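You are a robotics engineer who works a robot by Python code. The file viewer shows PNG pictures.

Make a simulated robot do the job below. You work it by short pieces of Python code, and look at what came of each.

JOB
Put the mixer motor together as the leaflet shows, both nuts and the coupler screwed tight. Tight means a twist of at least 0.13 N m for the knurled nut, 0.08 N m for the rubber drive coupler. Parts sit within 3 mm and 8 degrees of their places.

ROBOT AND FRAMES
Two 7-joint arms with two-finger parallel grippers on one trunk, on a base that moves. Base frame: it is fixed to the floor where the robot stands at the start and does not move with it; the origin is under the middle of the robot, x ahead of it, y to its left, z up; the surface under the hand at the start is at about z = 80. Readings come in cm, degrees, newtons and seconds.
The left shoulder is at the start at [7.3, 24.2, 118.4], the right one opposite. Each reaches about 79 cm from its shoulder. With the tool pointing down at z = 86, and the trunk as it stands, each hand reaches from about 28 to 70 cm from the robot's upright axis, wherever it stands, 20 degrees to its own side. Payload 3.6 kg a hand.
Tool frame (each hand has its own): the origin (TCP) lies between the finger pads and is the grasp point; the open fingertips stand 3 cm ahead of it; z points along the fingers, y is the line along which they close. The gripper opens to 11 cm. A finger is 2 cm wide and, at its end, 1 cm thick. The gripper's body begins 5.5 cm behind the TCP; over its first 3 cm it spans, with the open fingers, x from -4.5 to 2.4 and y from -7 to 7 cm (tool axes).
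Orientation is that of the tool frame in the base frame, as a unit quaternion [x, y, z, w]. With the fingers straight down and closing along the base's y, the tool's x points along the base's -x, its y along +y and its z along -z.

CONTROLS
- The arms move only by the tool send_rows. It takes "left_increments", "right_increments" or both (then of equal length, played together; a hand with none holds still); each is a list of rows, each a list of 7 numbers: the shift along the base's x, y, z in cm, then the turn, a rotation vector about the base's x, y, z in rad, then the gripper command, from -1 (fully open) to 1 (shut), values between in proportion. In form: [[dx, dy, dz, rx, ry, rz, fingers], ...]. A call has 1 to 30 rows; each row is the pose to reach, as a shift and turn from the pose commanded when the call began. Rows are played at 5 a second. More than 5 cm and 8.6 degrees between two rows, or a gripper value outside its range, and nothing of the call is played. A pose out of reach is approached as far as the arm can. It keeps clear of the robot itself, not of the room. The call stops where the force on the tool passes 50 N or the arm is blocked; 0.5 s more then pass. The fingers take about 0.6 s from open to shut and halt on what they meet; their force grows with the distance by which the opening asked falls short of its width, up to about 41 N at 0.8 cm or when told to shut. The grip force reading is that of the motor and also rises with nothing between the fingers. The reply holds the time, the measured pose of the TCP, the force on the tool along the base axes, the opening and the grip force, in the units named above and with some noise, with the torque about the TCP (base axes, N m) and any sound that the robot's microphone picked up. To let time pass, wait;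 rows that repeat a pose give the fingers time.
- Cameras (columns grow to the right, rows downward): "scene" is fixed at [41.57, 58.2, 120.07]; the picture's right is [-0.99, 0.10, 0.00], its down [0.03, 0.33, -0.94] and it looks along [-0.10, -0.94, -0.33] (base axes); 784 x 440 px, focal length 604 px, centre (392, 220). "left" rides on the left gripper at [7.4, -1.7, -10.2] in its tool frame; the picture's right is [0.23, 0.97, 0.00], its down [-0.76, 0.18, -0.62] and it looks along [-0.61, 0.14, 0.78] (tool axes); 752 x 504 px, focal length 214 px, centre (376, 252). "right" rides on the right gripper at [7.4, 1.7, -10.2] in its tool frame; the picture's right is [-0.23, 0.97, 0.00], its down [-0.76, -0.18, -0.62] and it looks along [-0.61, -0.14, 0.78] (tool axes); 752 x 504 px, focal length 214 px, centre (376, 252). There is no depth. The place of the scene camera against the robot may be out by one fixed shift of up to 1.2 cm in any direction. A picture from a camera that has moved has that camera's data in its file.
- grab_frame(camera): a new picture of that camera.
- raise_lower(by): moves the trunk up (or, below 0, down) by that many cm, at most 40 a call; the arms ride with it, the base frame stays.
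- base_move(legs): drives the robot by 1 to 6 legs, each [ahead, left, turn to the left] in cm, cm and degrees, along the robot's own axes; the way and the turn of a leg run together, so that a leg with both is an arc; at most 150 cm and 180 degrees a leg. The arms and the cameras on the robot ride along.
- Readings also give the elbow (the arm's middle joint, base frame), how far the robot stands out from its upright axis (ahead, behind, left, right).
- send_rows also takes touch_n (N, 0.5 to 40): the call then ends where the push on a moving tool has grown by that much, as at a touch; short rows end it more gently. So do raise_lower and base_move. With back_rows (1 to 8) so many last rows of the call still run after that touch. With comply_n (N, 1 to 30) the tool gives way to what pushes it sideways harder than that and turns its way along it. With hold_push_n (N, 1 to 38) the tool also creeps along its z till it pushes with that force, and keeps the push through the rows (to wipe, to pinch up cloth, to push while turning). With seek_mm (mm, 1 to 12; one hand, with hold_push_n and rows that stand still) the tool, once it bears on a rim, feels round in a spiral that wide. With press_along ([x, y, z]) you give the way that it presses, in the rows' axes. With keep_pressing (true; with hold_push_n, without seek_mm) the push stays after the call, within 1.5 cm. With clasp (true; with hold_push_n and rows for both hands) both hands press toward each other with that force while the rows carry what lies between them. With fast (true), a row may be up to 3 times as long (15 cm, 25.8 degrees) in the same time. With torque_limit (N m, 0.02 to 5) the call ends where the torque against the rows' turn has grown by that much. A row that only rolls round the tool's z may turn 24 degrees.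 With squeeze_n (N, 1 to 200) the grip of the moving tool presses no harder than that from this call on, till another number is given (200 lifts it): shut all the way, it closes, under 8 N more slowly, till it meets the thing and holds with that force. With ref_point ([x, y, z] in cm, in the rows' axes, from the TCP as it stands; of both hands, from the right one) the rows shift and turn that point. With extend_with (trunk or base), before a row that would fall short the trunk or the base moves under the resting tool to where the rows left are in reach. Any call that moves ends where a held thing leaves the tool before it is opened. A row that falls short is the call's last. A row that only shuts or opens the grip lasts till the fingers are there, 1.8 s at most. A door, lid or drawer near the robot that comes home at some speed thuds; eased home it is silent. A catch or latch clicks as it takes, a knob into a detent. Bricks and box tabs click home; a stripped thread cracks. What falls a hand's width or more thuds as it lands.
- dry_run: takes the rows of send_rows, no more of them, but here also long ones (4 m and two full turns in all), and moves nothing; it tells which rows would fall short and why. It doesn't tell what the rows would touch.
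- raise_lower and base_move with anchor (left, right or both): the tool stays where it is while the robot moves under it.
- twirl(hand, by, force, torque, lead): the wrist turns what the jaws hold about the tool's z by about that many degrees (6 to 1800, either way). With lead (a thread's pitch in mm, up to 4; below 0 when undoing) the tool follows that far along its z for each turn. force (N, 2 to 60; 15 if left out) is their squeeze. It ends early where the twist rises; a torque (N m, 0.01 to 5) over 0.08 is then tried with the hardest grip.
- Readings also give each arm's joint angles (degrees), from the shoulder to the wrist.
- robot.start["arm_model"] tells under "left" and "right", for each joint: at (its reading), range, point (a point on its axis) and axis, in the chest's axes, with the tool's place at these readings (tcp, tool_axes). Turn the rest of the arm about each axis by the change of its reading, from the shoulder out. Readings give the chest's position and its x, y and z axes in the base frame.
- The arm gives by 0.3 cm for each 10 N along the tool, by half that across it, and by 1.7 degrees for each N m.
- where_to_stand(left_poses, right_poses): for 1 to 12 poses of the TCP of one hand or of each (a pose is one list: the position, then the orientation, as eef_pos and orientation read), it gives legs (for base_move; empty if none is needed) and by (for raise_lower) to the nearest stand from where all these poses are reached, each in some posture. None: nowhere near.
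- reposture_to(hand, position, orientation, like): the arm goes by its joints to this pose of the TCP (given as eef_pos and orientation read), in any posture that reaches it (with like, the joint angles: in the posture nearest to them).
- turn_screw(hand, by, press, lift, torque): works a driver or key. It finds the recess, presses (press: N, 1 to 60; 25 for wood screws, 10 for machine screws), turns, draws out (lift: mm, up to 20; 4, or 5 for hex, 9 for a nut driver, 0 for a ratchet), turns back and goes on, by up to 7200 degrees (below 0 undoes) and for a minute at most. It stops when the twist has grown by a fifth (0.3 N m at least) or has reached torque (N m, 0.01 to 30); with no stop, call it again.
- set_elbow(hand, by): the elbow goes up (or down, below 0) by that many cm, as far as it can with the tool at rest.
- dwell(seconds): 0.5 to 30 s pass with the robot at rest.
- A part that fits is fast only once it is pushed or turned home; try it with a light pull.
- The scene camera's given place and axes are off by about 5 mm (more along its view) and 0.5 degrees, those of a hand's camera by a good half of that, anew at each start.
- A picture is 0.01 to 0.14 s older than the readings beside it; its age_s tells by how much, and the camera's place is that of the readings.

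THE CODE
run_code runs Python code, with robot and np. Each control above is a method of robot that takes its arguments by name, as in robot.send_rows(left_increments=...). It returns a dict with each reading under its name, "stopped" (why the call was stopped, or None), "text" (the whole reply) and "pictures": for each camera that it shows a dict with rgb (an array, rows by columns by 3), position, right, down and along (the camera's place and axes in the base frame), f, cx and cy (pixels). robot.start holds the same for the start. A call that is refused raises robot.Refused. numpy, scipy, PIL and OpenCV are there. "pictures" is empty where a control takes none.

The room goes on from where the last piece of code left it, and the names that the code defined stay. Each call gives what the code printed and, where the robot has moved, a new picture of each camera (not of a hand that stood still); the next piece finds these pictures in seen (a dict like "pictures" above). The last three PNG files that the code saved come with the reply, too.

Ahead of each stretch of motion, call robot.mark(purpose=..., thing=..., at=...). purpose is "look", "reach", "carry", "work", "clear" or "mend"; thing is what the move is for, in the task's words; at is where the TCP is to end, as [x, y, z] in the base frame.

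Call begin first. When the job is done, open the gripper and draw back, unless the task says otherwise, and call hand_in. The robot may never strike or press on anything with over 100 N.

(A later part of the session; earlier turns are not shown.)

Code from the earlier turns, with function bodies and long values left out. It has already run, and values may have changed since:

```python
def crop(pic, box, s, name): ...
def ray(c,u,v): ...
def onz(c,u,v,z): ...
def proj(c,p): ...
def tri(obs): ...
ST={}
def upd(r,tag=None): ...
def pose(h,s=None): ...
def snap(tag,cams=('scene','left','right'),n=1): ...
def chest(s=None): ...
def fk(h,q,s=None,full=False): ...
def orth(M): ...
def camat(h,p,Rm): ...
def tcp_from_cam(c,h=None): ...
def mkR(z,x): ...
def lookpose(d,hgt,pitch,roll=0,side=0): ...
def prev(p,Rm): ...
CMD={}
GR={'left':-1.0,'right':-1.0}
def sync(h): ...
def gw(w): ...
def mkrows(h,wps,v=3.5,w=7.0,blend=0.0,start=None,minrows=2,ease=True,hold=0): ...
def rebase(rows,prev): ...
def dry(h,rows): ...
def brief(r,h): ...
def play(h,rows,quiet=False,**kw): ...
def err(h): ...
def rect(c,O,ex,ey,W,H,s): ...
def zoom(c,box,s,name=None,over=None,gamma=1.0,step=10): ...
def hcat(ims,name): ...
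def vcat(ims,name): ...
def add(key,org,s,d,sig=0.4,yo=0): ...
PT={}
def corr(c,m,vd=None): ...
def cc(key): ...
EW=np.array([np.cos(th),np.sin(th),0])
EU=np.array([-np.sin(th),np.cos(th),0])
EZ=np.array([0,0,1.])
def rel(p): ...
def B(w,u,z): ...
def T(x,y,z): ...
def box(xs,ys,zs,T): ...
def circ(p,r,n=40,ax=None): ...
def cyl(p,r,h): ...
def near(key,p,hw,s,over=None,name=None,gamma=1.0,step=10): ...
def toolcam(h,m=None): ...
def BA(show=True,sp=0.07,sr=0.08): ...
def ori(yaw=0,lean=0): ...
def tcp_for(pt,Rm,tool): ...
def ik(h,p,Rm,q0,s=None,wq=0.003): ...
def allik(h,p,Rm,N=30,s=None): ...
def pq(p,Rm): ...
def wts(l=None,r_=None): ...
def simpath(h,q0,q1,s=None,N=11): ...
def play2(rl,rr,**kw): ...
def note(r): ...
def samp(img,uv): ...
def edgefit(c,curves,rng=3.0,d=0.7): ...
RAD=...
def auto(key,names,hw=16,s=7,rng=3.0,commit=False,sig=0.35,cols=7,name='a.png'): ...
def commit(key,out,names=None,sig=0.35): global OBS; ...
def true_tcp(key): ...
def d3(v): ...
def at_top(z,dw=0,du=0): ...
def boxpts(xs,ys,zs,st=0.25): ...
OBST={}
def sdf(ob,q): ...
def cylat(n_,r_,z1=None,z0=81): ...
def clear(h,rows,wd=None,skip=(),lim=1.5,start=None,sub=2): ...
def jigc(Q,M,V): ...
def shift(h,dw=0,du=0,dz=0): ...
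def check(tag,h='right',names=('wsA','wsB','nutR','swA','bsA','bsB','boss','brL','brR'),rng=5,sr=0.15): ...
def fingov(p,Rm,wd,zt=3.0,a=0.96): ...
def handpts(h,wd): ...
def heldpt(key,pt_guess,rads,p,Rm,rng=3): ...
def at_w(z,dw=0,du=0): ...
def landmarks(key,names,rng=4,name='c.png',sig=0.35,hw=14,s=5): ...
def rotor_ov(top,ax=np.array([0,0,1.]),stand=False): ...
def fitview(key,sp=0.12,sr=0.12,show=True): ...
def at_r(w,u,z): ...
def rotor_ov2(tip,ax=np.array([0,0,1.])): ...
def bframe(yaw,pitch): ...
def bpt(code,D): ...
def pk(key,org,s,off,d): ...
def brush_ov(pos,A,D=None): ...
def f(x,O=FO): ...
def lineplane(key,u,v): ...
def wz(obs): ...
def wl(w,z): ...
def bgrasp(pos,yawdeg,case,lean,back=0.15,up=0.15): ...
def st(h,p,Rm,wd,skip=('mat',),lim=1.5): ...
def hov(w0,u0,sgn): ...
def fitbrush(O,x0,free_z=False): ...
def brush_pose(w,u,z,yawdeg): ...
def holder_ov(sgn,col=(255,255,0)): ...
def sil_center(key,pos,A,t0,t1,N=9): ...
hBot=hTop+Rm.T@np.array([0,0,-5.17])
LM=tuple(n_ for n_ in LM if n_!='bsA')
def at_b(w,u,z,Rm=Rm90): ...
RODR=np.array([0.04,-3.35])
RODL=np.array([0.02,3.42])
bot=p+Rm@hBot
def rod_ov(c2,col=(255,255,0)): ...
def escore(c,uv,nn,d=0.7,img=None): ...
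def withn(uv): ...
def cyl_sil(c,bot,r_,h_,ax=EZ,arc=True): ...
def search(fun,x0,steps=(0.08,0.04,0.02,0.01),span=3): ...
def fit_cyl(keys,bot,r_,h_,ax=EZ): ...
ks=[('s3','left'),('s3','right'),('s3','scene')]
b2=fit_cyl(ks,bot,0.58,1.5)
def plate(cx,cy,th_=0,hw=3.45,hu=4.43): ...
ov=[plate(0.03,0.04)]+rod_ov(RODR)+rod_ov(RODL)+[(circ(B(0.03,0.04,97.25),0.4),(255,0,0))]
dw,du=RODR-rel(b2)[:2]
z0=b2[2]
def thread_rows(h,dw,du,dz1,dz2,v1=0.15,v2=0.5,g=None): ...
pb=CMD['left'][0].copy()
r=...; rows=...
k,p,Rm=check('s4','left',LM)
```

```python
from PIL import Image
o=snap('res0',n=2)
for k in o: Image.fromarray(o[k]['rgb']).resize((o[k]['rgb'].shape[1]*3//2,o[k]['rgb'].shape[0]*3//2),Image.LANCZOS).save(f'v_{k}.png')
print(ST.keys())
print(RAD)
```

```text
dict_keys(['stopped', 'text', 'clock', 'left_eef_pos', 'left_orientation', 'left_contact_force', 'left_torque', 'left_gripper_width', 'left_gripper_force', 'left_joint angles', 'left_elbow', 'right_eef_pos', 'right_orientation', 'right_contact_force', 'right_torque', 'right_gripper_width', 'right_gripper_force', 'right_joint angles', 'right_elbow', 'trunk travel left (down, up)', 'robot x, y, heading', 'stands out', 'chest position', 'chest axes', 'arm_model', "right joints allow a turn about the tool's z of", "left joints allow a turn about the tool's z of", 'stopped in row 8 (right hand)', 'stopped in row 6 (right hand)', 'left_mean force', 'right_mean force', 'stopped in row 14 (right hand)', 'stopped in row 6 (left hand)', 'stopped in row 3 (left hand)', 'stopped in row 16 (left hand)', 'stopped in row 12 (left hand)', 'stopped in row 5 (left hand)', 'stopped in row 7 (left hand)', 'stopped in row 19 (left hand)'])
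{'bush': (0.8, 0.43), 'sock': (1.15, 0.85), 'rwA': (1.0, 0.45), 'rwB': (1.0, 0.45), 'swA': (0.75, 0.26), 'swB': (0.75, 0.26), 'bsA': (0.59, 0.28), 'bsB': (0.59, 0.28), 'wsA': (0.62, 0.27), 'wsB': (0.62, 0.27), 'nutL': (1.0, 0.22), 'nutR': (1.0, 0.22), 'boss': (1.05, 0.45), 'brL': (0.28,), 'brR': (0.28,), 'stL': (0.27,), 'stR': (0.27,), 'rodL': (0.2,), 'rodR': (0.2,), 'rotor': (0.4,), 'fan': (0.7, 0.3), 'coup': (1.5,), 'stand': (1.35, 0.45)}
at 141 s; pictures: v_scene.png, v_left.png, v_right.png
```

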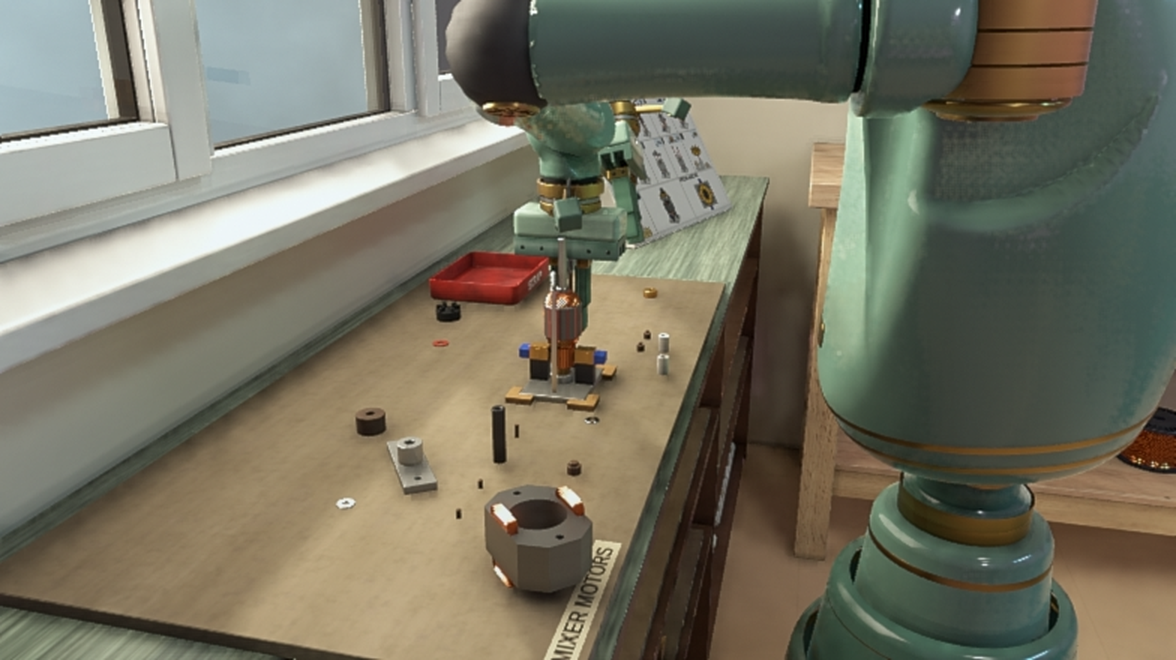

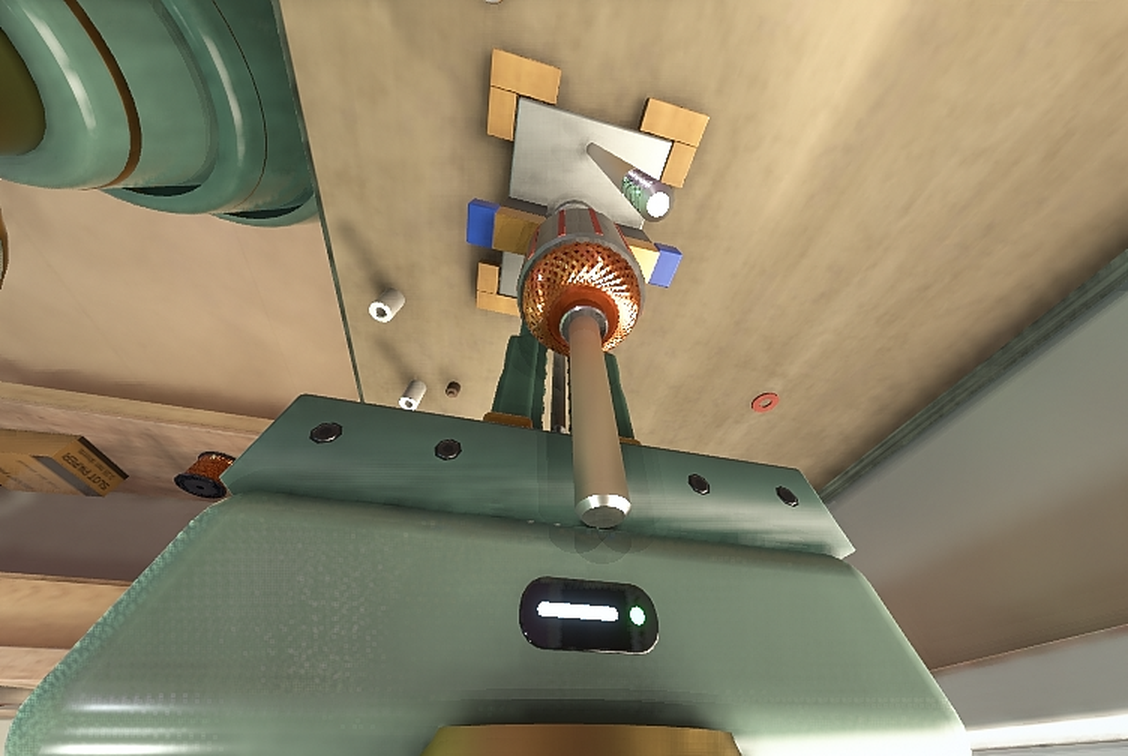

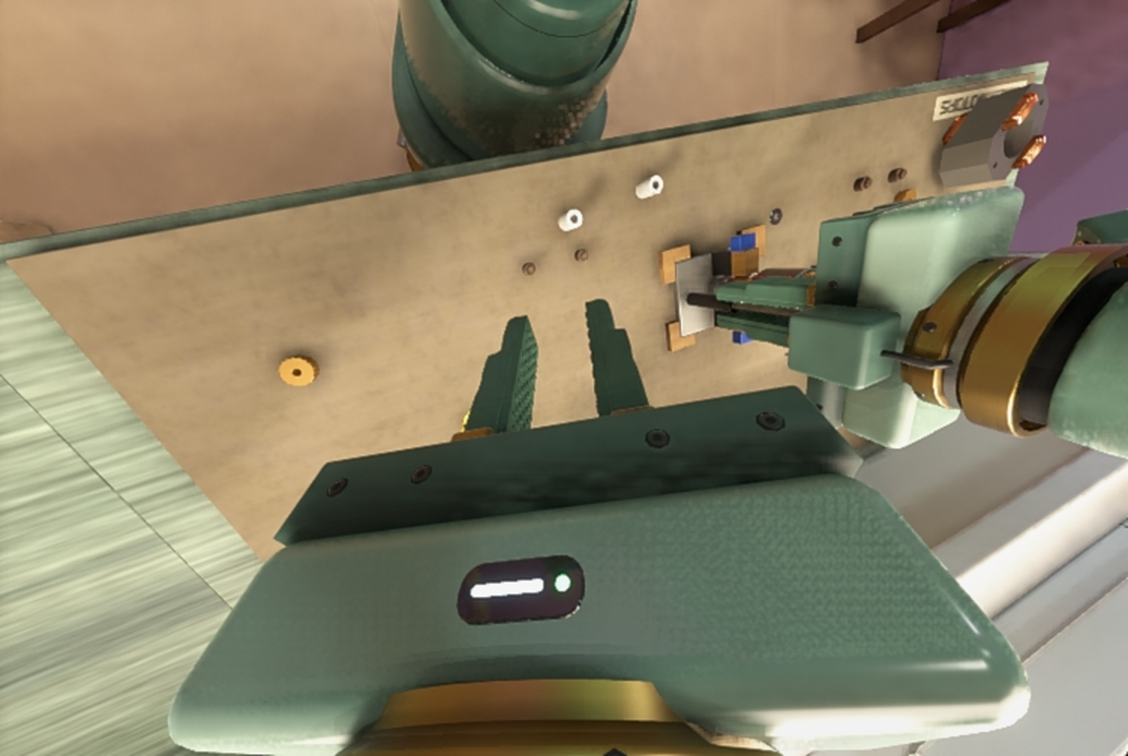

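```python
h='left'
RB=ori(-90,-15); tB=np.array([0,0,2.3])
pg=tcp_for(PT['bsB'],RB,tB); print(rel(pg))
p0,R0=CMD[h]
# opening rows
g1=gw(2.2)
op=np.array([[0,0,0,0,0,0,g1]]*3)
GR_s=GR[h]; GR[h]=g1
rows=mkrows(h,[(p0+EZ*9,R0,g1),(p0+EZ*13.5+EU*0.5,R0,g1),(B(0.8,9,102.5),ori(-90,-8),gw(2.8)),(pg+EZ*6,RB,gw(2.8)),(pg+EZ*2.2,RB,gw(2.8))],v=3.5,blend=0.7,hold=3)
print(len(rows)); print(clear(h,rows)); print(dry(h,rows))
GR[h]=GR_s
# final pose at left rod
pf=tcp_for(B(*RODL,87.1),RB,tB); print(rel(pf))
rr=mkrows(h,[(pf,RB,gw(1.2))],start=(pf+EZ*13,RB),v=2)
print(clear(h,rr,wd=1.15,start=(pf+EZ*13,RB)))
print(clear(h,rr,wd=2.2,start=(pf+EZ*13,RB)))
```

```text
[ 1.066 18.617 88.392]
17
[(0.39, ('core', 'fing'), 0.0), (0.44, ('core', 'tip'), 2.0), (0.54, ('rodR', 'body'), 0.0), (0.54, ('shaft', 'body'), 1.0), (0.68, ('rodR', 'carr'), 0.0), (0.68, ('rodR', 'fing'), 2.5), (0.68, ('rodR', 'tip'), 3.0), (1.16, ('dome', 'fing'), 0.0), (1.2, ('dome', 'tip'), 2.5), (1.44, ('bsB', 'tip'), 14.0)]
every row is in reach
[ 0.02   4.015 89.322]
[(0.18, ('core', 'tip'), 6.0), (0.28, ('rodL', 'fing'), 7.5), (0.28, ('rodL', 'tip'), 7.5), (0.37, ('rodL', 'carr'), 7.5), (0.49, ('rodL', 'body'), 9.0), (0.64, ('rodL', 'conn'), 9.0), (0.67, ('shaft', 'conn'), 9.0), (0.77, ('core', 'fing'), 8.0), (0.95, ('dome', 'tip'), 5.0)]
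[(0.36, ('core', 'tip'), 9.0), (0.49, ('rodL', 'body'), 9.0), (0.64, ('rodL', 'conn'), 9.0), (0.67, ('shaft', 'conn'), 9.0), (0.8, ('rodL', 'fing'), 5.0), (0.8, ('rodL', 'tip'), 3.5), (0.85, ('rodL', 'carr'), 9.0), (0.91, ('core', 'fing'), 9.0), (1.13, ('dome', 'tip'), 9.0)]
at 141 s; pictures: scene
```

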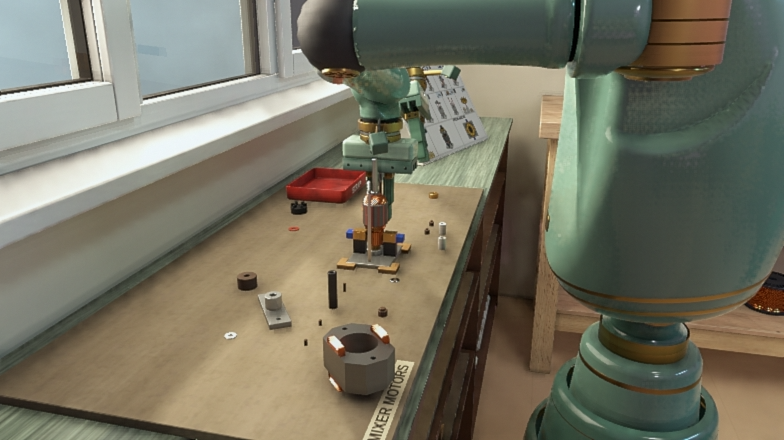

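```python
h='left'
tB=np.array([-0.3,0,2.3]); pg=tcp_for(PT['bsB'],RB,tB)
p0,R0=CMD[h]
robot.mark(purpose='clear',thing='long black spacer on the right tie rod',at=(p0+EZ*13).tolist())
r=play(h,[[0,0,0,0,0,0,g1]]*2)
o=snap('spA_rel',n=2)
p0,R0=CMD[h]
rows=mkrows(h,[(p0+EZ*9,R0,g1),(p0+EZ*13.5+EU*0.5,R0,g1),(B(0.8,9,102.5),ori(-90,-8),gw(2.8)),(pg+EZ*6,RB,gw(2.8)),(pg+EZ*2.0,RB,gw(2.8))],v=3.0,blend=0.7,hold=3)
print(clear(h,rows))
robot.mark(purpose='reach',thing='second long black spacer',at=pg.tolist())
r=play(h,rows)
OBST['spR']=('cyl',*RODR,0.6,81,87.0)
k,p,Rm=check('bsB0',h,LM)
im1=near(k,PT['bsB'],50,6,cyl(PT['bsB'],0.59,5.2))
im2=near(('bsB0','right'),B(*RODR,84),45,6,cyl(B(*RODR,86.97),0.59,5.19)+rod_ov(RODR))
im3=near(('bsB0','scene'),PT['bsB'],45,6,cyl(PT['bsB'],0.59,5.2))
hcat([im1,im2,im3],'z.png')
```

```text
t=141.3 left pos [34.03, -34.64, 89.6] F [0.5, -0.5, 0.0] T [-0.02, -0.01, -0.01] w 2.21 gf 0.0 | stopped: None | left joints allow a turn about the tool's z of: [210.0, -180.0]
[(0.39, ('core', 'fing'), 0.0), (0.44, ('core', 'tip'), 2.5), (0.54, ('rodR', 'body'), 0.0), (0.54, ('shaft', 'body'), 1.5), (0.68, ('rodR', 'carr'), 0.0), (0.68, ('rodR', 'fing'), 2.5), (0.68, ('rodR', 'tip'), 3.5), (1.16, ('dome', 'fing'), 0.0), (1.21, ('dome', 'tip'), 2.5), (1.29, ('bsB', 'tip'), 20.0)]
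t=145.4 left pos [42.54, -13.99, 90.16] F [-0.8, -0.2, -0.5] T [-0.01, 0.03, -0.01] w 2.83 gf 0.0 | stopped: None | left joints allow a turn about the tool's z of: [170.0, -180.0]
('bsB0', 'left') vd [ 0.088 -0.047  0.059] {'boss': [-0.1, 0.0], 'brL': [0.3, 0.1], 'brR': [0.1, -0.1], 'nutL': [-0.2, 0.2], 'swB': [0.2, 0.0], 'stand': [-0.5, -0.6]}
bias [ 0.184  0.098 -0.087] [ 0.167 -0.146  0.198]
at 145 s; pictures: scene, left, c.png, z.png
```

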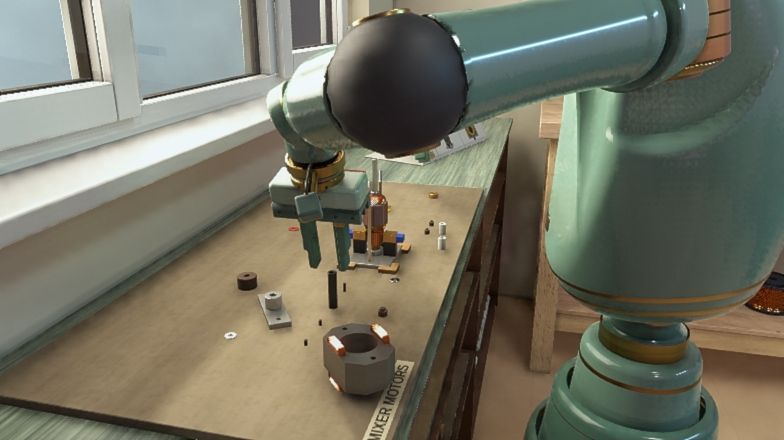

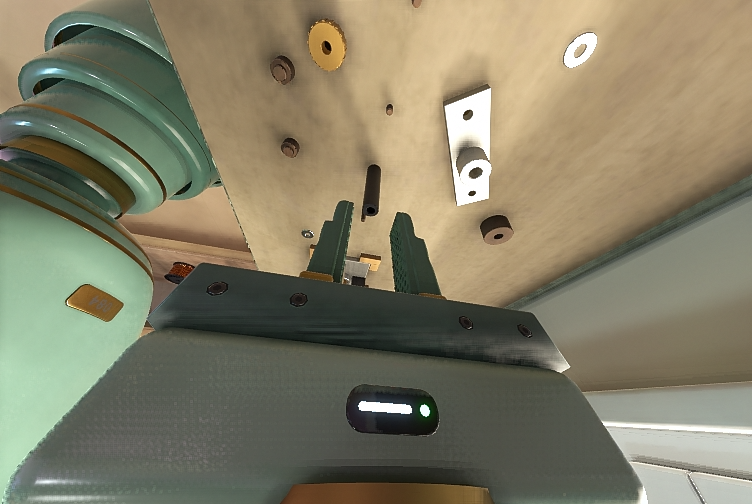

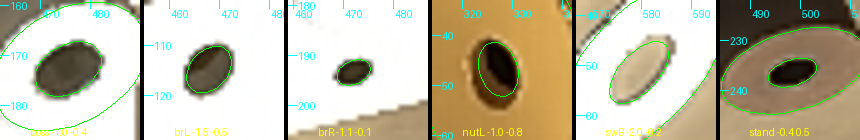

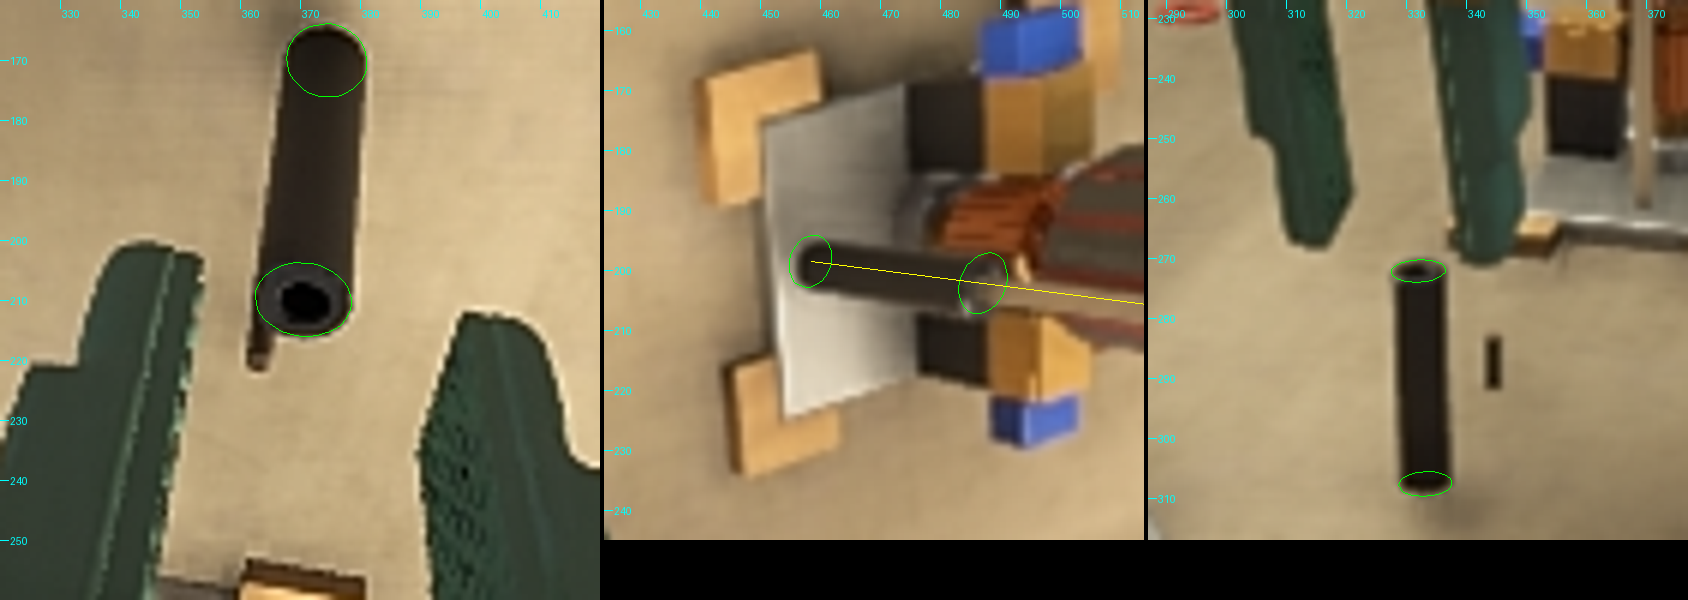

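```python
h='left'
bias=0.16*EW+0.08*EU-0.06*EZ
rows=mkrows(h,[(pg-bias,RB,gw(2.4))],v=0.8,hold=1)
r=play(h,rows)
r=play(h,[[0,0,0,0,0,0,1]]*3,squeeze_n=20)
LM=tuple(n for n in LM if n!='bsB')
k,p,Rm=check('bsB1',h,LM)
im1=near(k,PT['bsB'],50,6,cyl(PT['bsB'],0.59,5.2))
im2=near(('bsB1','right'),PT['bsB'],45,6,cyl(PT['bsB'],0.59,5.2))
im3=near(('bsB1','scene'),PT['bsB'],45,6,cyl(PT['bsB'],0.59,5.2))
hcat([im1,im2,im3],'z.png')
print(Rm.T@(PT['bsB']-p))
```

```text
t=147.0 left pos [42.43, -14.08, 88.31] F [-0.1, 0.3, 0.2] T [0.0, 0.0, 0.02] w 2.43 gf 0.1 | stopped: None | left joints allow a turn about the tool's z of: [160.0, -180.0]
Traceback (most recent call last):
  File "code85", line 5, in <module>
    r=play(h,[[0,0,0,0,0,0,1]]*3,squeeze_n=20)
  File "code9", line 47, in play
    ch=rebase(rows[i:i+30],prev); prev=rows[i:i+30][-1]
  File "code9", line 34, in rebase
    out=rows.copy(); out[:,:3]-=prev[:3]
                     ^^^^^^^^^^^^^^^^^^^
numpy._core._exceptions._UFuncOutputCastingError: Cannot cast ufunc 'subtract' output from dtype('float64') to dtype('int64') with casting rule 'same_kind'
at 147 s; pictures: scene, left
```

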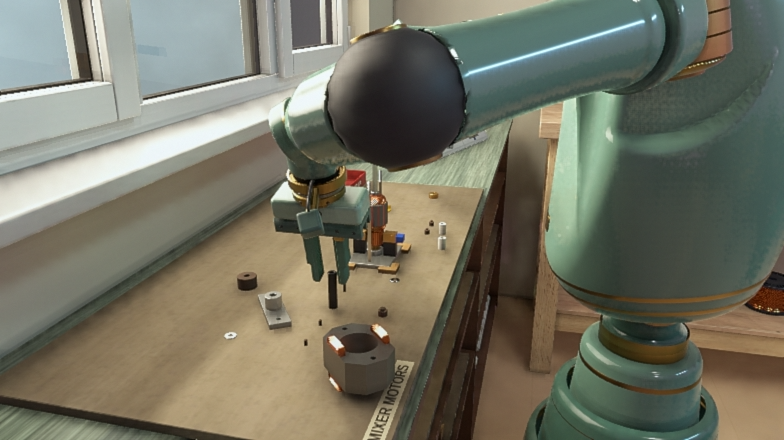

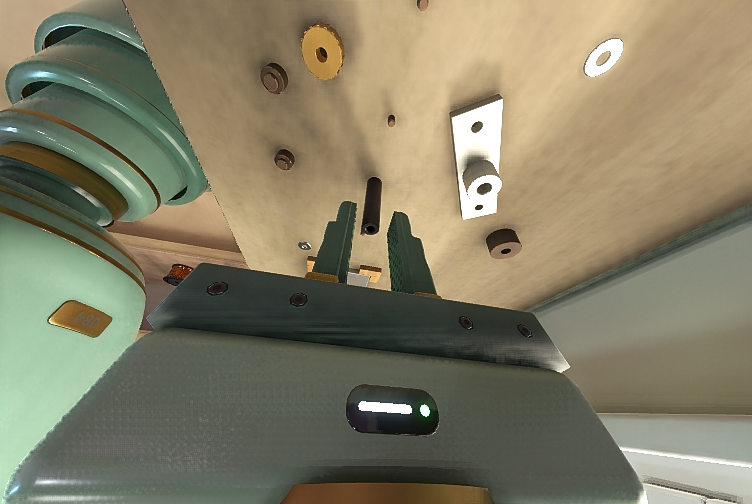

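```python
_play0=play
def play(h,rows,quiet=False,**kw): return _play0(h,np.array(rows,float),quiet,**kw)
r=play(h,[[0,0,0,0,0,0,1]]*3,squeeze_n=20)
LM=tuple(n for n in LM if n!='bsB')
k,p,Rm=check('bsB1',h,LM)
im1=near(k,PT['bsB'],50,6,cyl(PT['bsB'],0.59,5.2))
im2=near(('bsB1','right'),PT['bsB'],45,6,cyl(PT['bsB'],0.59,5.2))
im3=near(('bsB1','scene'),PT['bsB'],45,6,cyl(PT['bsB'],0.59,5.2))
hcat([im1,im2,im3],'z.png')
print(Rm.T@(PT['bsB']-p))
```

```text
t=148.4 left pos [42.4, -14.13, 88.25] F [0.2, 0.0, 1.0] T [0.01, -0.05, 0.04] w 1.12 gf 18.1 | stopped: None | left joints allow a turn about the tool's z of: [160.0, -180.0]
('bsB1', 'left') vd [ 0.102 -0.114 -0.001] {'boss': [-0.0, -0.1], 'brL': [-0.5, 0.4], 'brR': [0.2, -0.0], 'nutL': [0.1, 0.1], 'swB': [0.4, -0.1], 'stand': [-0.6, -0.4]}
bias [ 0.216  0.011 -0.068] [ 0.162 -0.069  0.215]
[-0.242 -0.062  2.274]
at 148 s; pictures: scene, left, c.png, z.png
```

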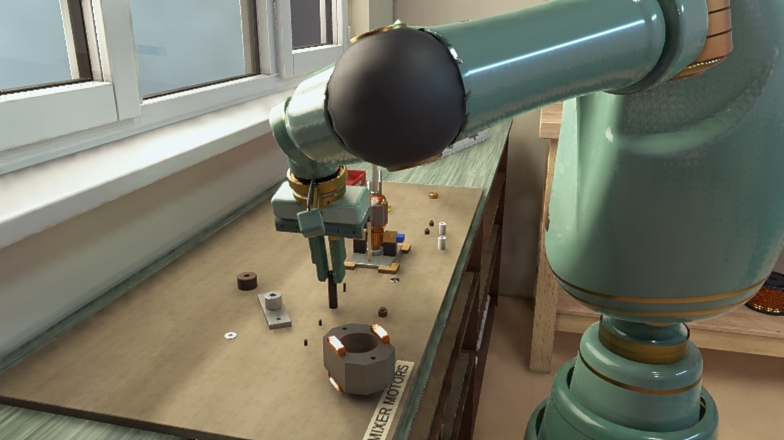

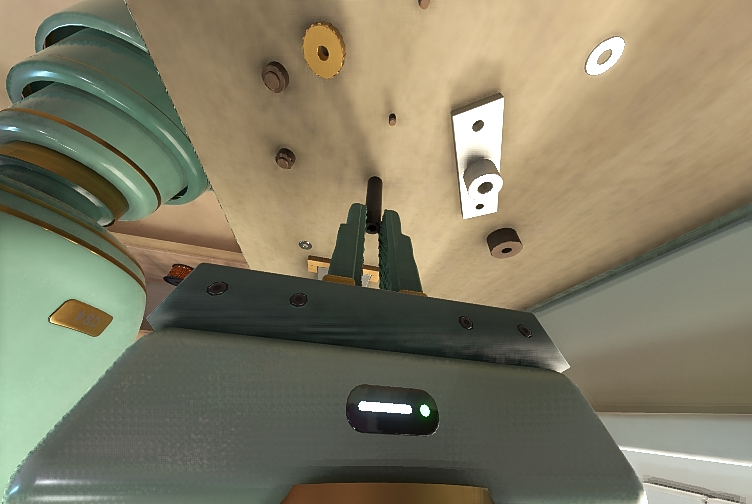

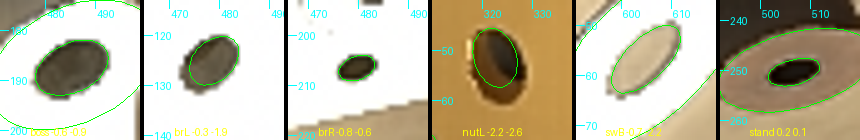

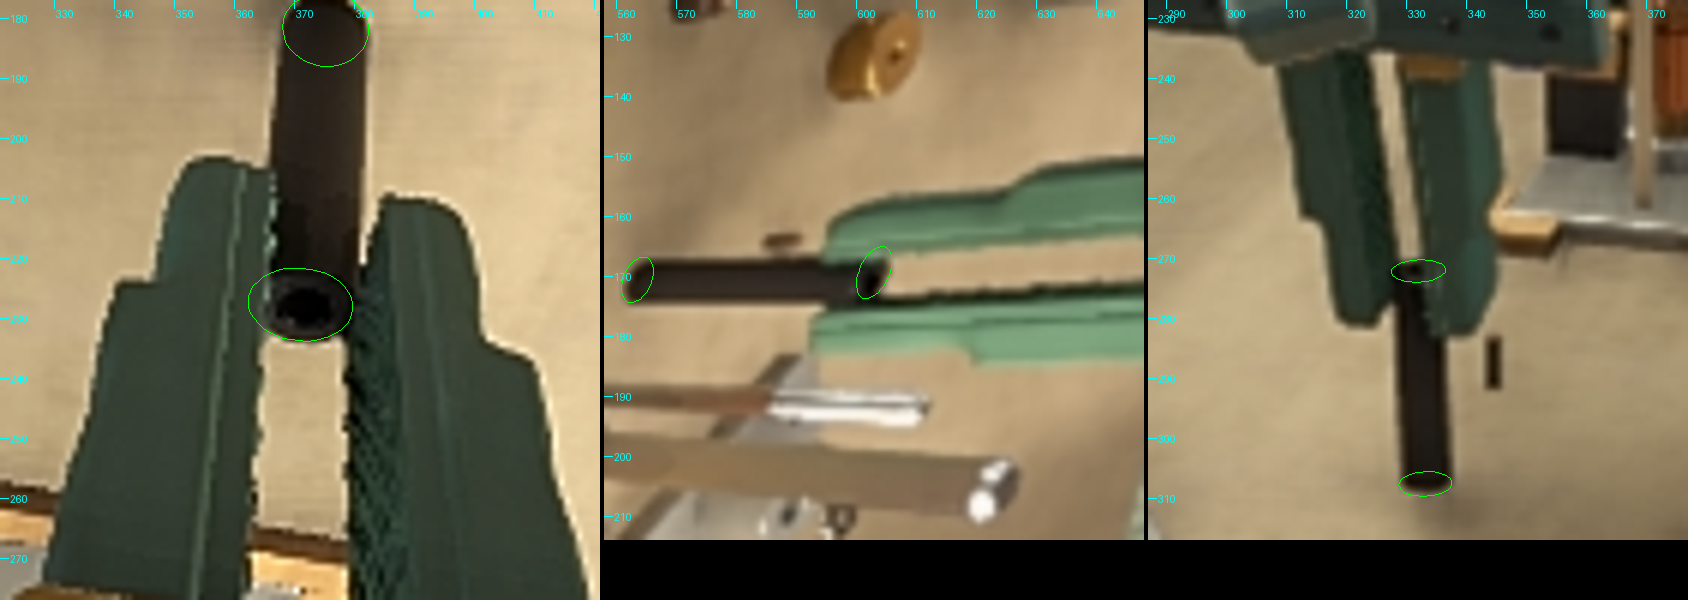

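```python
h='left'
del OBST['bsB']
hTop=np.array([-0.24,0,2.27]); LS=5.2
tgt=tcp_for(B(*RODL,94.62+0.4+LS),RB,hTop)-(0.14*EW+0.03*EU)
p0,R0=CMD[h]
w_,u_,z_=rel(tgt)
rows=mkrows(h,[(p0+EZ*4,RB,1),(B(0.8,14,z_-3),RB,1),(B(w_,u_+3.5,z_+0.9),RB,1),(tgt+EZ*0.7,RB,1),(tgt,RB,1)],v=2.5,blend=0.7,hold=3)
print(clear(h,rows,wd=1.15)); print(dry(h,rows))
# path of the spacer's lower end
print(np.round([rel(p0+rw[:3]+RB@hTop-EZ*LS) for rw in rows],2))
robot.mark(purpose='carry',thing='second long black spacer onto the left tie rod',at=tcp_for(B(*RODL,87.1),RB,hTop).tolist())
r=play(h,rows)
k,p,Rm=check('bsB2',h,LM)
landmarks(('bsB2','right'),LM,name=None); fitview(('bsB2','right'))
bot=p+Rm@hTop-EZ*LS; print(rel(bot))
keys=[k,('bsB2','right'),('bsB2','scene')]
b2=fit_cyl(keys,bot,0.59,3.5); print(rel(b2))
hcat([near(kk,b2,40,7,cyl(b2+EZ*LS,0.59,LS)+rod_ov(RODL)+rod_ov(RODR)+[(circ(B(0,-0.03,97.2),0.4),(255,0,255))]) for kk in keys],'z.png')
```

```text
[]
every row is in reach
[[ 0.91 18.01 81.76]
 [ 0.91 17.98 83.67]
 [ 0.89 17.36 85.86]
 [ 0.86 16.07 87.85]
 [ 0.83 14.71 89.82]
 [ 0.76 13.25 91.67]
 [ 0.54 11.41 93.12]
 [ 0.25  9.39 94.37]
 [-0.02  7.34 95.48]
 [-0.12  5.08 95.81]
 [-0.12  3.51 95.5 ]
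 [-0.12  3.39 95.02]
 [-0.12  3.39 95.02]
 [-0.12  3.39 95.02]
 [-0.12  3.39 95.02]]
t=151.5 left pos [36.51, -27.58, 102.2] F [0.1, 0.9, -0.8] T [0.03, -0.02, 0.04] w 1.12 gf 18.2 | stopped: None | left joints allow a turn about the tool's z of: [230.0, -200.0]
('bsB2', 'left') vd [-0.09   0.051 -0.152] {'wsB': [0.1, -0.0], 'swA': [0.2, -0.2], 'rwA': [0.1, 0.9], 'stand': [-0.3, -0.1]}
bias [ 0.155  0.088 -0.159] [-0.134  0.068  0.21 ]
('bsB2', 'right') vd [-0.129 -0.073  0.05 ] {'wsA': [-0.1, 0.0], 'wsB': [-0.1, 0.1], 'nutR': [-0.1, -0.0], 'swA': [0.3, -0.1], 'boss': [0.5, -0.5], 'brR': [-0.1, 0.2], 'nutL': [-0.1, -0.1], 'stR': [0.1, 0.2], 'stL': [0.0, 0.1], 'stand': [-0.3, -0.2]}
[ 0.035  3.473 94.863]
[ 0.025  3.383 94.893]
at 152 s; pictures: scene, left, c.png, z.png
```

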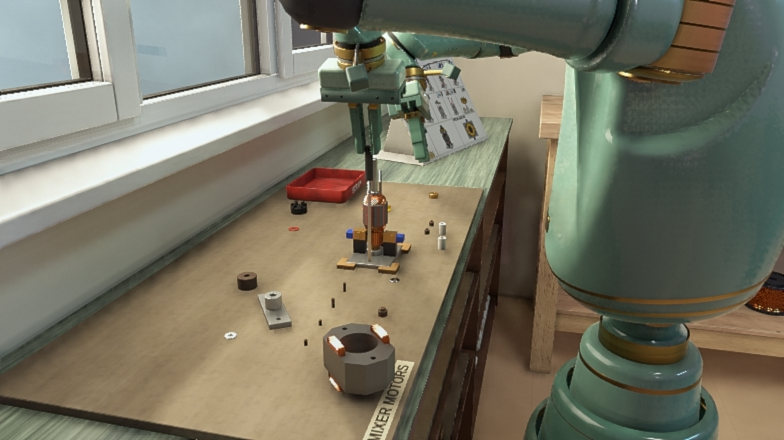

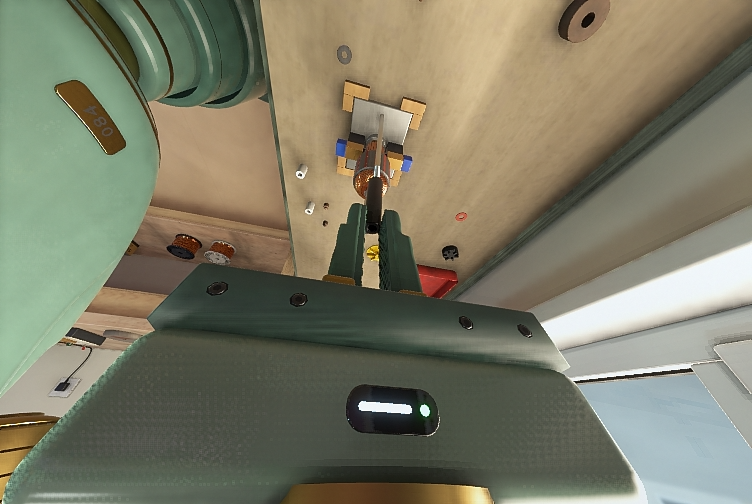

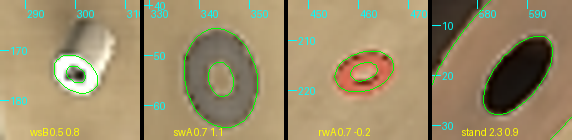

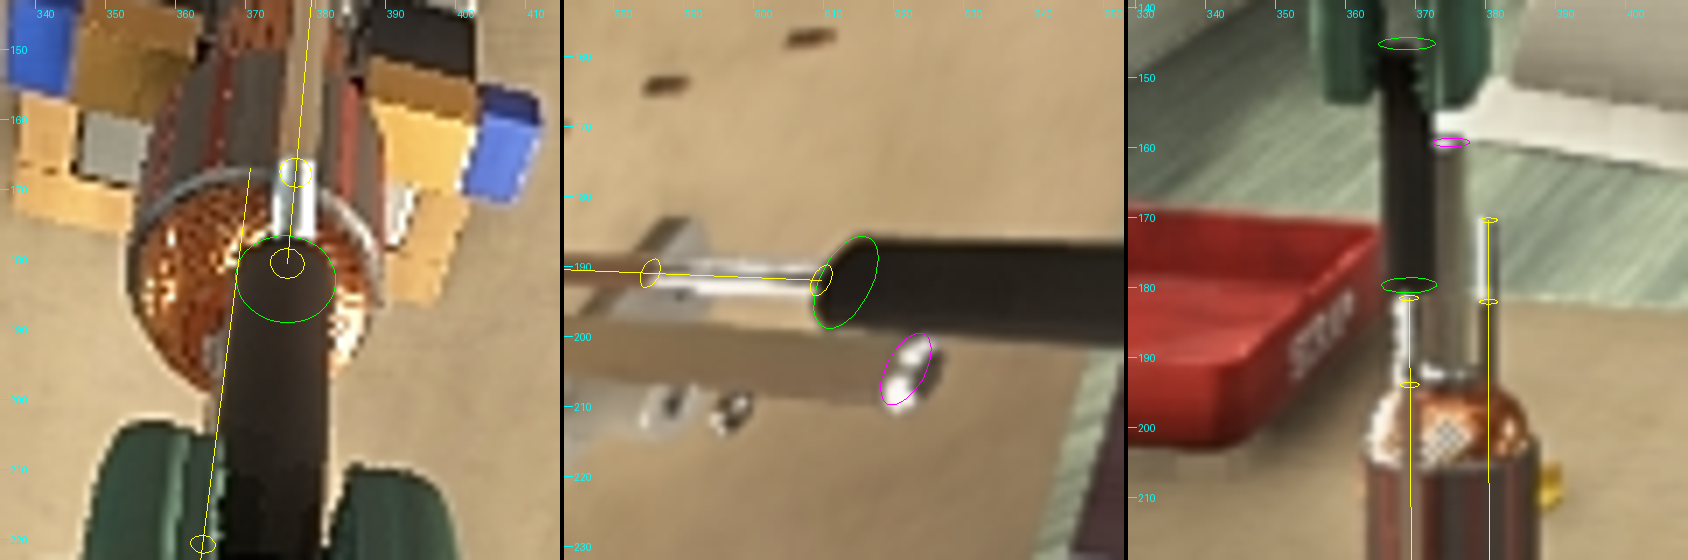

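```python
h='left'
rows=thread_rows(h,0.02,0.0,-0.7,-2.0)
r=play(h,rows,touch_n=2)
print(rel(CMD[h][0]))
if not r['stopped']:
    dz=(81.78+0.12)-(94.88-2.0)
    rows=mkrows(h,[(shift(h,0,0,dz),RB,1)],v=0.5,ease=False)
    print(len(rows),clear(h,rows,wd=1.15))
    r=play(h,rows,touch_n=3)
o=snap('bsB3',n=3)
im1=near(('bsB3','scene'),B(*RODL,88),(45,70),5,cyl(B(*RODL,86.97),0.59,5.19)+rod_ov(RODL))
im1.save('z.png')
```

```text
t=153.1 left pos [36.5, -27.6, 102.0] F [0.2, -0.1, 0.9] T [0.03, -0.07, 0.01] w 1.12 gf 18.9 | stopped: stopped in row 5 (left hand): the force on the tool changed by as much as was asked; the commanded pose now lies on the row's line, as far along as the tool got | left joints allow a turn about the tool's z of: [230.0, -200.0] / stopped in row 5 (left hand): the force on the tool changed by as much as was asked; the commanded pose now lies on the row's line, as far along as the tool got
[ -0.029   4.259 102.022]
at 153 s; pictures: scene, z.png
```

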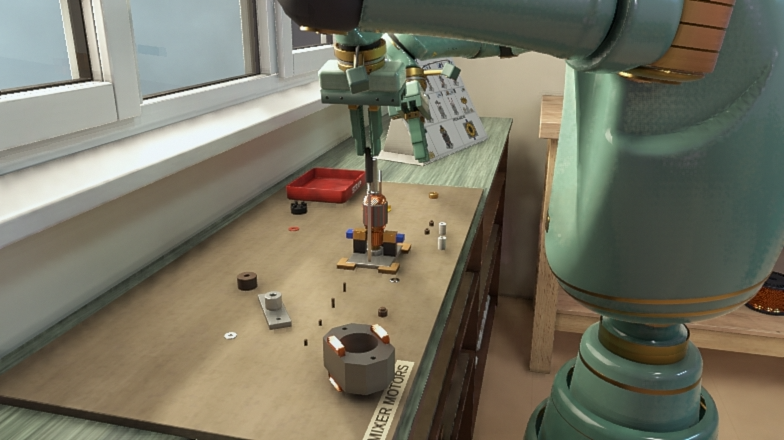

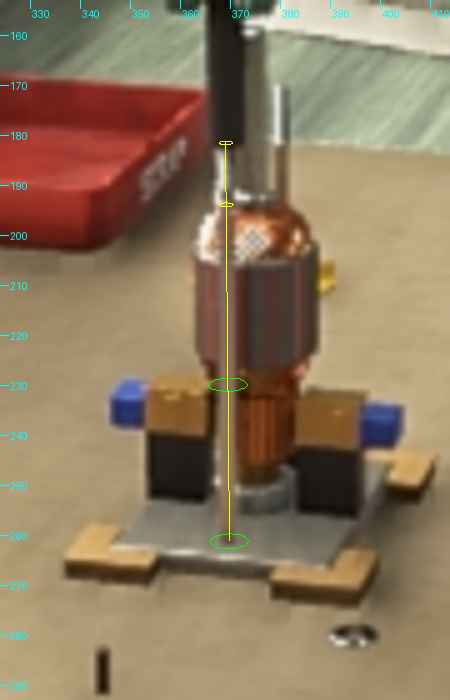

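```python
k,p,Rm=check('bsB3',h,LM)
landmarks(('bsB3','right'),LM,name=None); fitview(('bsB3','right'))
bot=p+Rm@hTop-EZ*LS; print(rel(bot))
keys=[k,('bsB3','right'),('bsB3','scene')]
b2=fit_cyl(keys,bot,0.59,3.5); print('spacer',rel(b2))
def fit_rod(keys,c2,z0,z1,r_=0.2):
    cs=[cc(k) for k in keys]; ims=[c['rgb'].astype(np.float32) for c in cs]
    f=lambda x:sum(escore(c,*cyl_sil(c,B(c2[0]+x[0],c2[1]+x[1],z0),r_,z1-z0,EZ,arc=False),img=im).mean() for c,im in zip(cs,ims))
    x=search(f,[0,0],steps=(0.04,0.02,0.01)); return np.array(c2)+x
print('rod',fit_rod(keys,RODL,92.7,94.0))
hcat([near(kk,b2,22,12,cyl(b2+EZ*LS,0.59,LS)+rod_ov(RODL)+rod_ov(RODR),gamma=0.7) for kk in keys],'z.png')
hcat([near(kk,b2,22,12,None,gamma=0.7) for kk in keys],'z2.png')
```

```text
('bsB3', 'left') vd [-0.05   0.031 -0.091] {'wsB': [0.0, 0.2], 'swA': [0.3, -0.2], 'rwA': [0.2, 0.7], 'stand': [-0.4, -0.2]}
bias [-0.04   0.01  -0.063] [-0.169  0.046  0.091]
('bsB3', 'right') vd [-0.119 -0.06   0.05 ] {'wsA': [-0.2, 0.0], 'wsB': [-0.0, 0.0], 'nutR': [-0.0, -0.0], 'swA': [0.3, -0.0], 'boss': [0.5, -0.3], 'brR': [-0.0, 0.1], 'nutL': [-0.0, -0.0], 'stR': [-0.0, 0.3], 'stand': [-0.3, -0.2]}
[-0.063  3.447 94.629]
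spacer [-0.033  3.347 94.649]
rod [0.05 3.57]
at 153 s; pictures: c.png, z.png, z2.png
```

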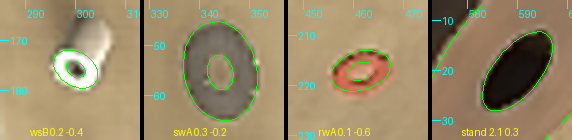

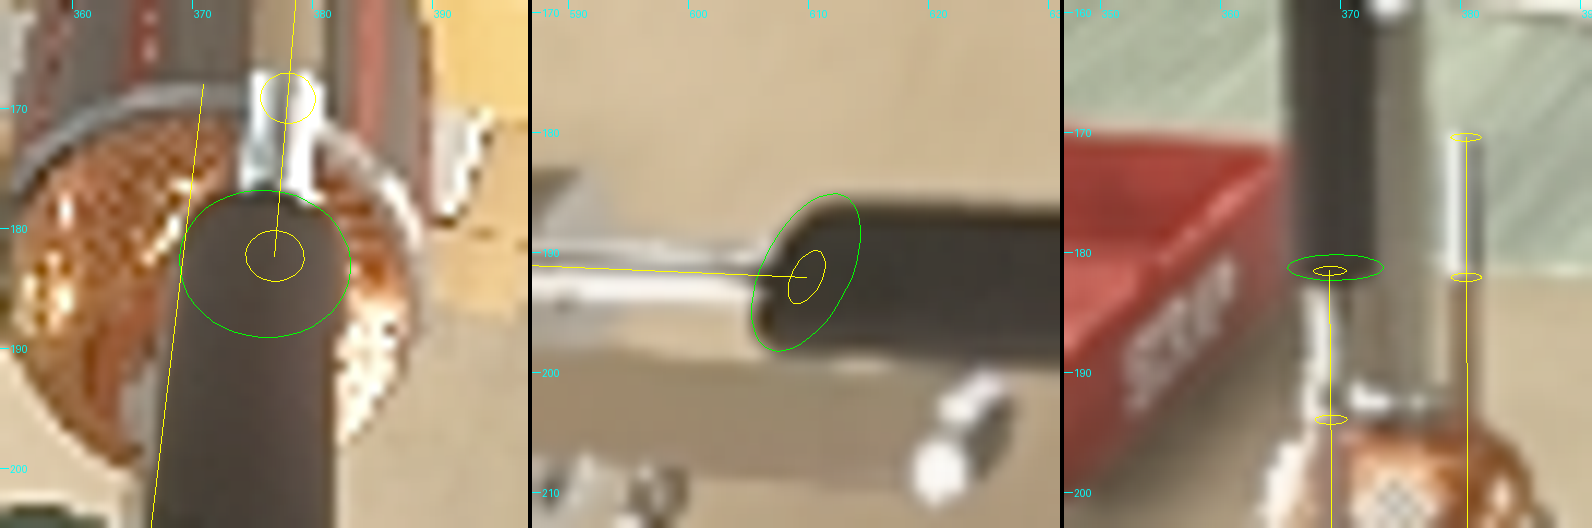

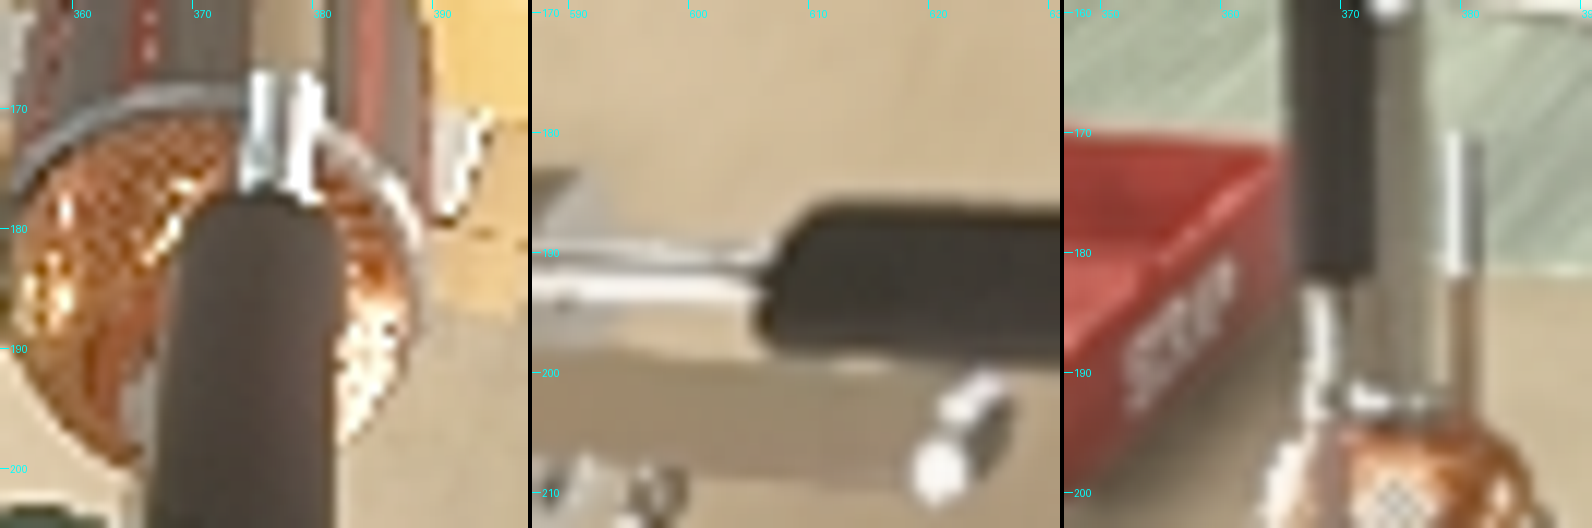

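```python
h='left'
pts=[(0.04,0.05,0.02),(0.08,0.10,0.0),(0.08,0.10,-0.05),(0.08,0.10,-0.15),(0.08,0.10,-0.3),(0.08,0.10,-0.5),(0.08,0.1,-0.9),(0.08,0.1,-1.4)]
rows=[[*(a*EW+b*EU+c*EZ),0,0,0,1] for a,b,c in pts]
z0=rel(CMD[h][0])[2]
r=play(h,rows,touch_n=3)
print(rel(CMD[h][0]))
if not r['stopped']:
    dz=(81.78+0.12)-(94.62-1.4)
    rows=mkrows(h,[(shift(h,0,0,dz),RB,1)],v=0.5,ease=False)
    print(len(rows),clear(h,rows,wd=1.15))
    r=play(h,rows,touch_n=3)
    print(rel(CMD[h][0]))
o=snap('bsB4',n=3)
im1=near(('bsB4','scene'),B(*RODL,88),(45,70),5,cyl(B(*RODL,86.97),0.59,5.19)+rod_ov(RODL))
im1.save('z.png')
```

```text
t=154.7 left pos [36.59, -27.61, 101.97] F [-0.6, 0.5, -0.1] T [-0.01, 0.02, 0.02] w 1.12 gf 18.5 | stopped: stopped in row 6 (left hand): the force on the tool changed by as much as was asked; the commanded pose now lies on the row's line, as far along as the tool got | left joints allow a turn about the tool's z of: [230.0, -210.0] / stopped in row 6 (left hand): the force on the tool changed by as much as was asked; the commanded pose now lies on the row's line, as far along as the tool got
[  0.098   4.228 102.02 ]
at 155 s; pictures: scene, z.png
```

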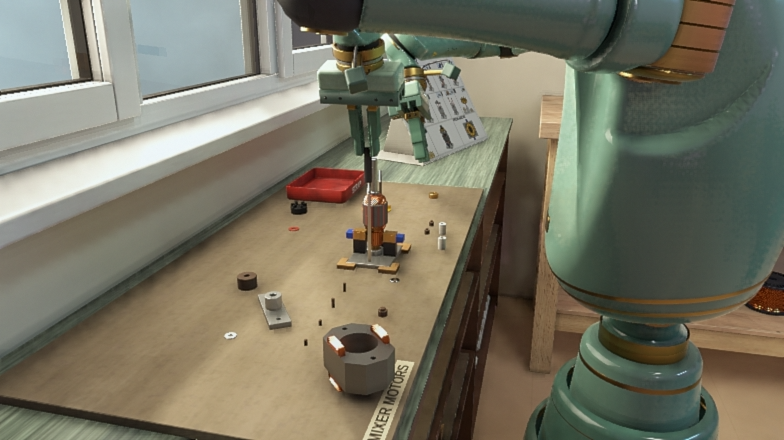

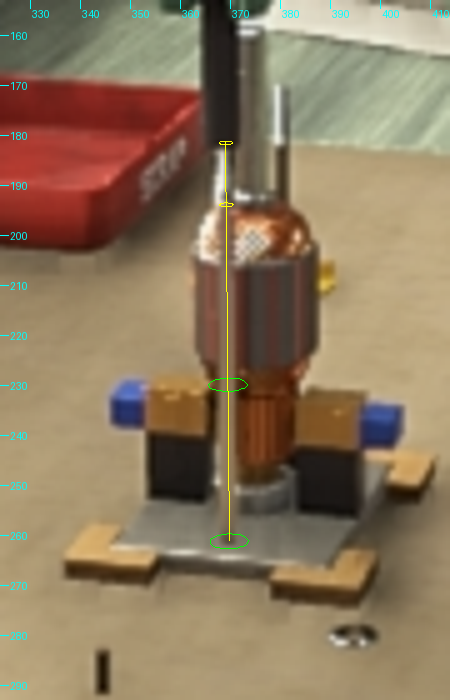

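```python
k,p,Rm=check('bsB4',h,LM)
landmarks(('bsB4','right'),LM,name=None); fitview(('bsB4','right'))
bot=p+Rm@hTop-EZ*LS; print(rel(bot))
keys=[k,('bsB4','right'),('bsB4','scene')]
b2=fit_cyl(keys,bot,0.59,3.5); print('spacer',rel(b2))
print('rod',fit_rod(keys,RODL,92.7,94.0))
hcat([near(kk,b2,22,12,cyl(b2+EZ*LS,0.59,LS)+rod_ov(RODL)+rod_ov(RODR),gamma=0.7) for kk in keys],'z.png')
# full views of the spacer, before and after
vcat([hcat([near((t,c_),b2+EZ*2,(40,40),6,cyl(bot+EZ*LS,0.59,LS),gamma=0.7) for c_ in('left','right','scene')],None) for t in('bsB2','bsB4')],'z2.png')
```

```text
('bsB4', 'left') vd [-0.019  0.103 -0.099] {'wsB': [0.1, 0.0], 'swA': [0.1, -0.2], 'rwA': [0.2, 0.8], 'stand': [-0.3, -0.2]}
bias [ 0.005  0.098 -0.088] [-0.062 -0.029  0.114]
('bsB4', 'right') vd [-0.132 -0.066  0.045] {'wsA': [-0.1, -0.1], 'wsB': [-0.1, 0.1], 'nutR': [-0.1, -0.0], 'swA': [0.3, -0.0], 'boss': [0.5, -0.4], 'brR': [-0.1, 0.2], 'nutL': [-0.2, 0.1], 'stR': [0.1, 0.1], 'stL': [0.0, 0.2], 'swB': [0.2, -0.2], 'stand': [-0.4, -0.2]}
[ 0.105  3.504 94.602]
spacer [ 0.115  3.444 94.652]
rod [0.08 3.57]
at 155 s; pictures: c.png, z.png, z2.png
```

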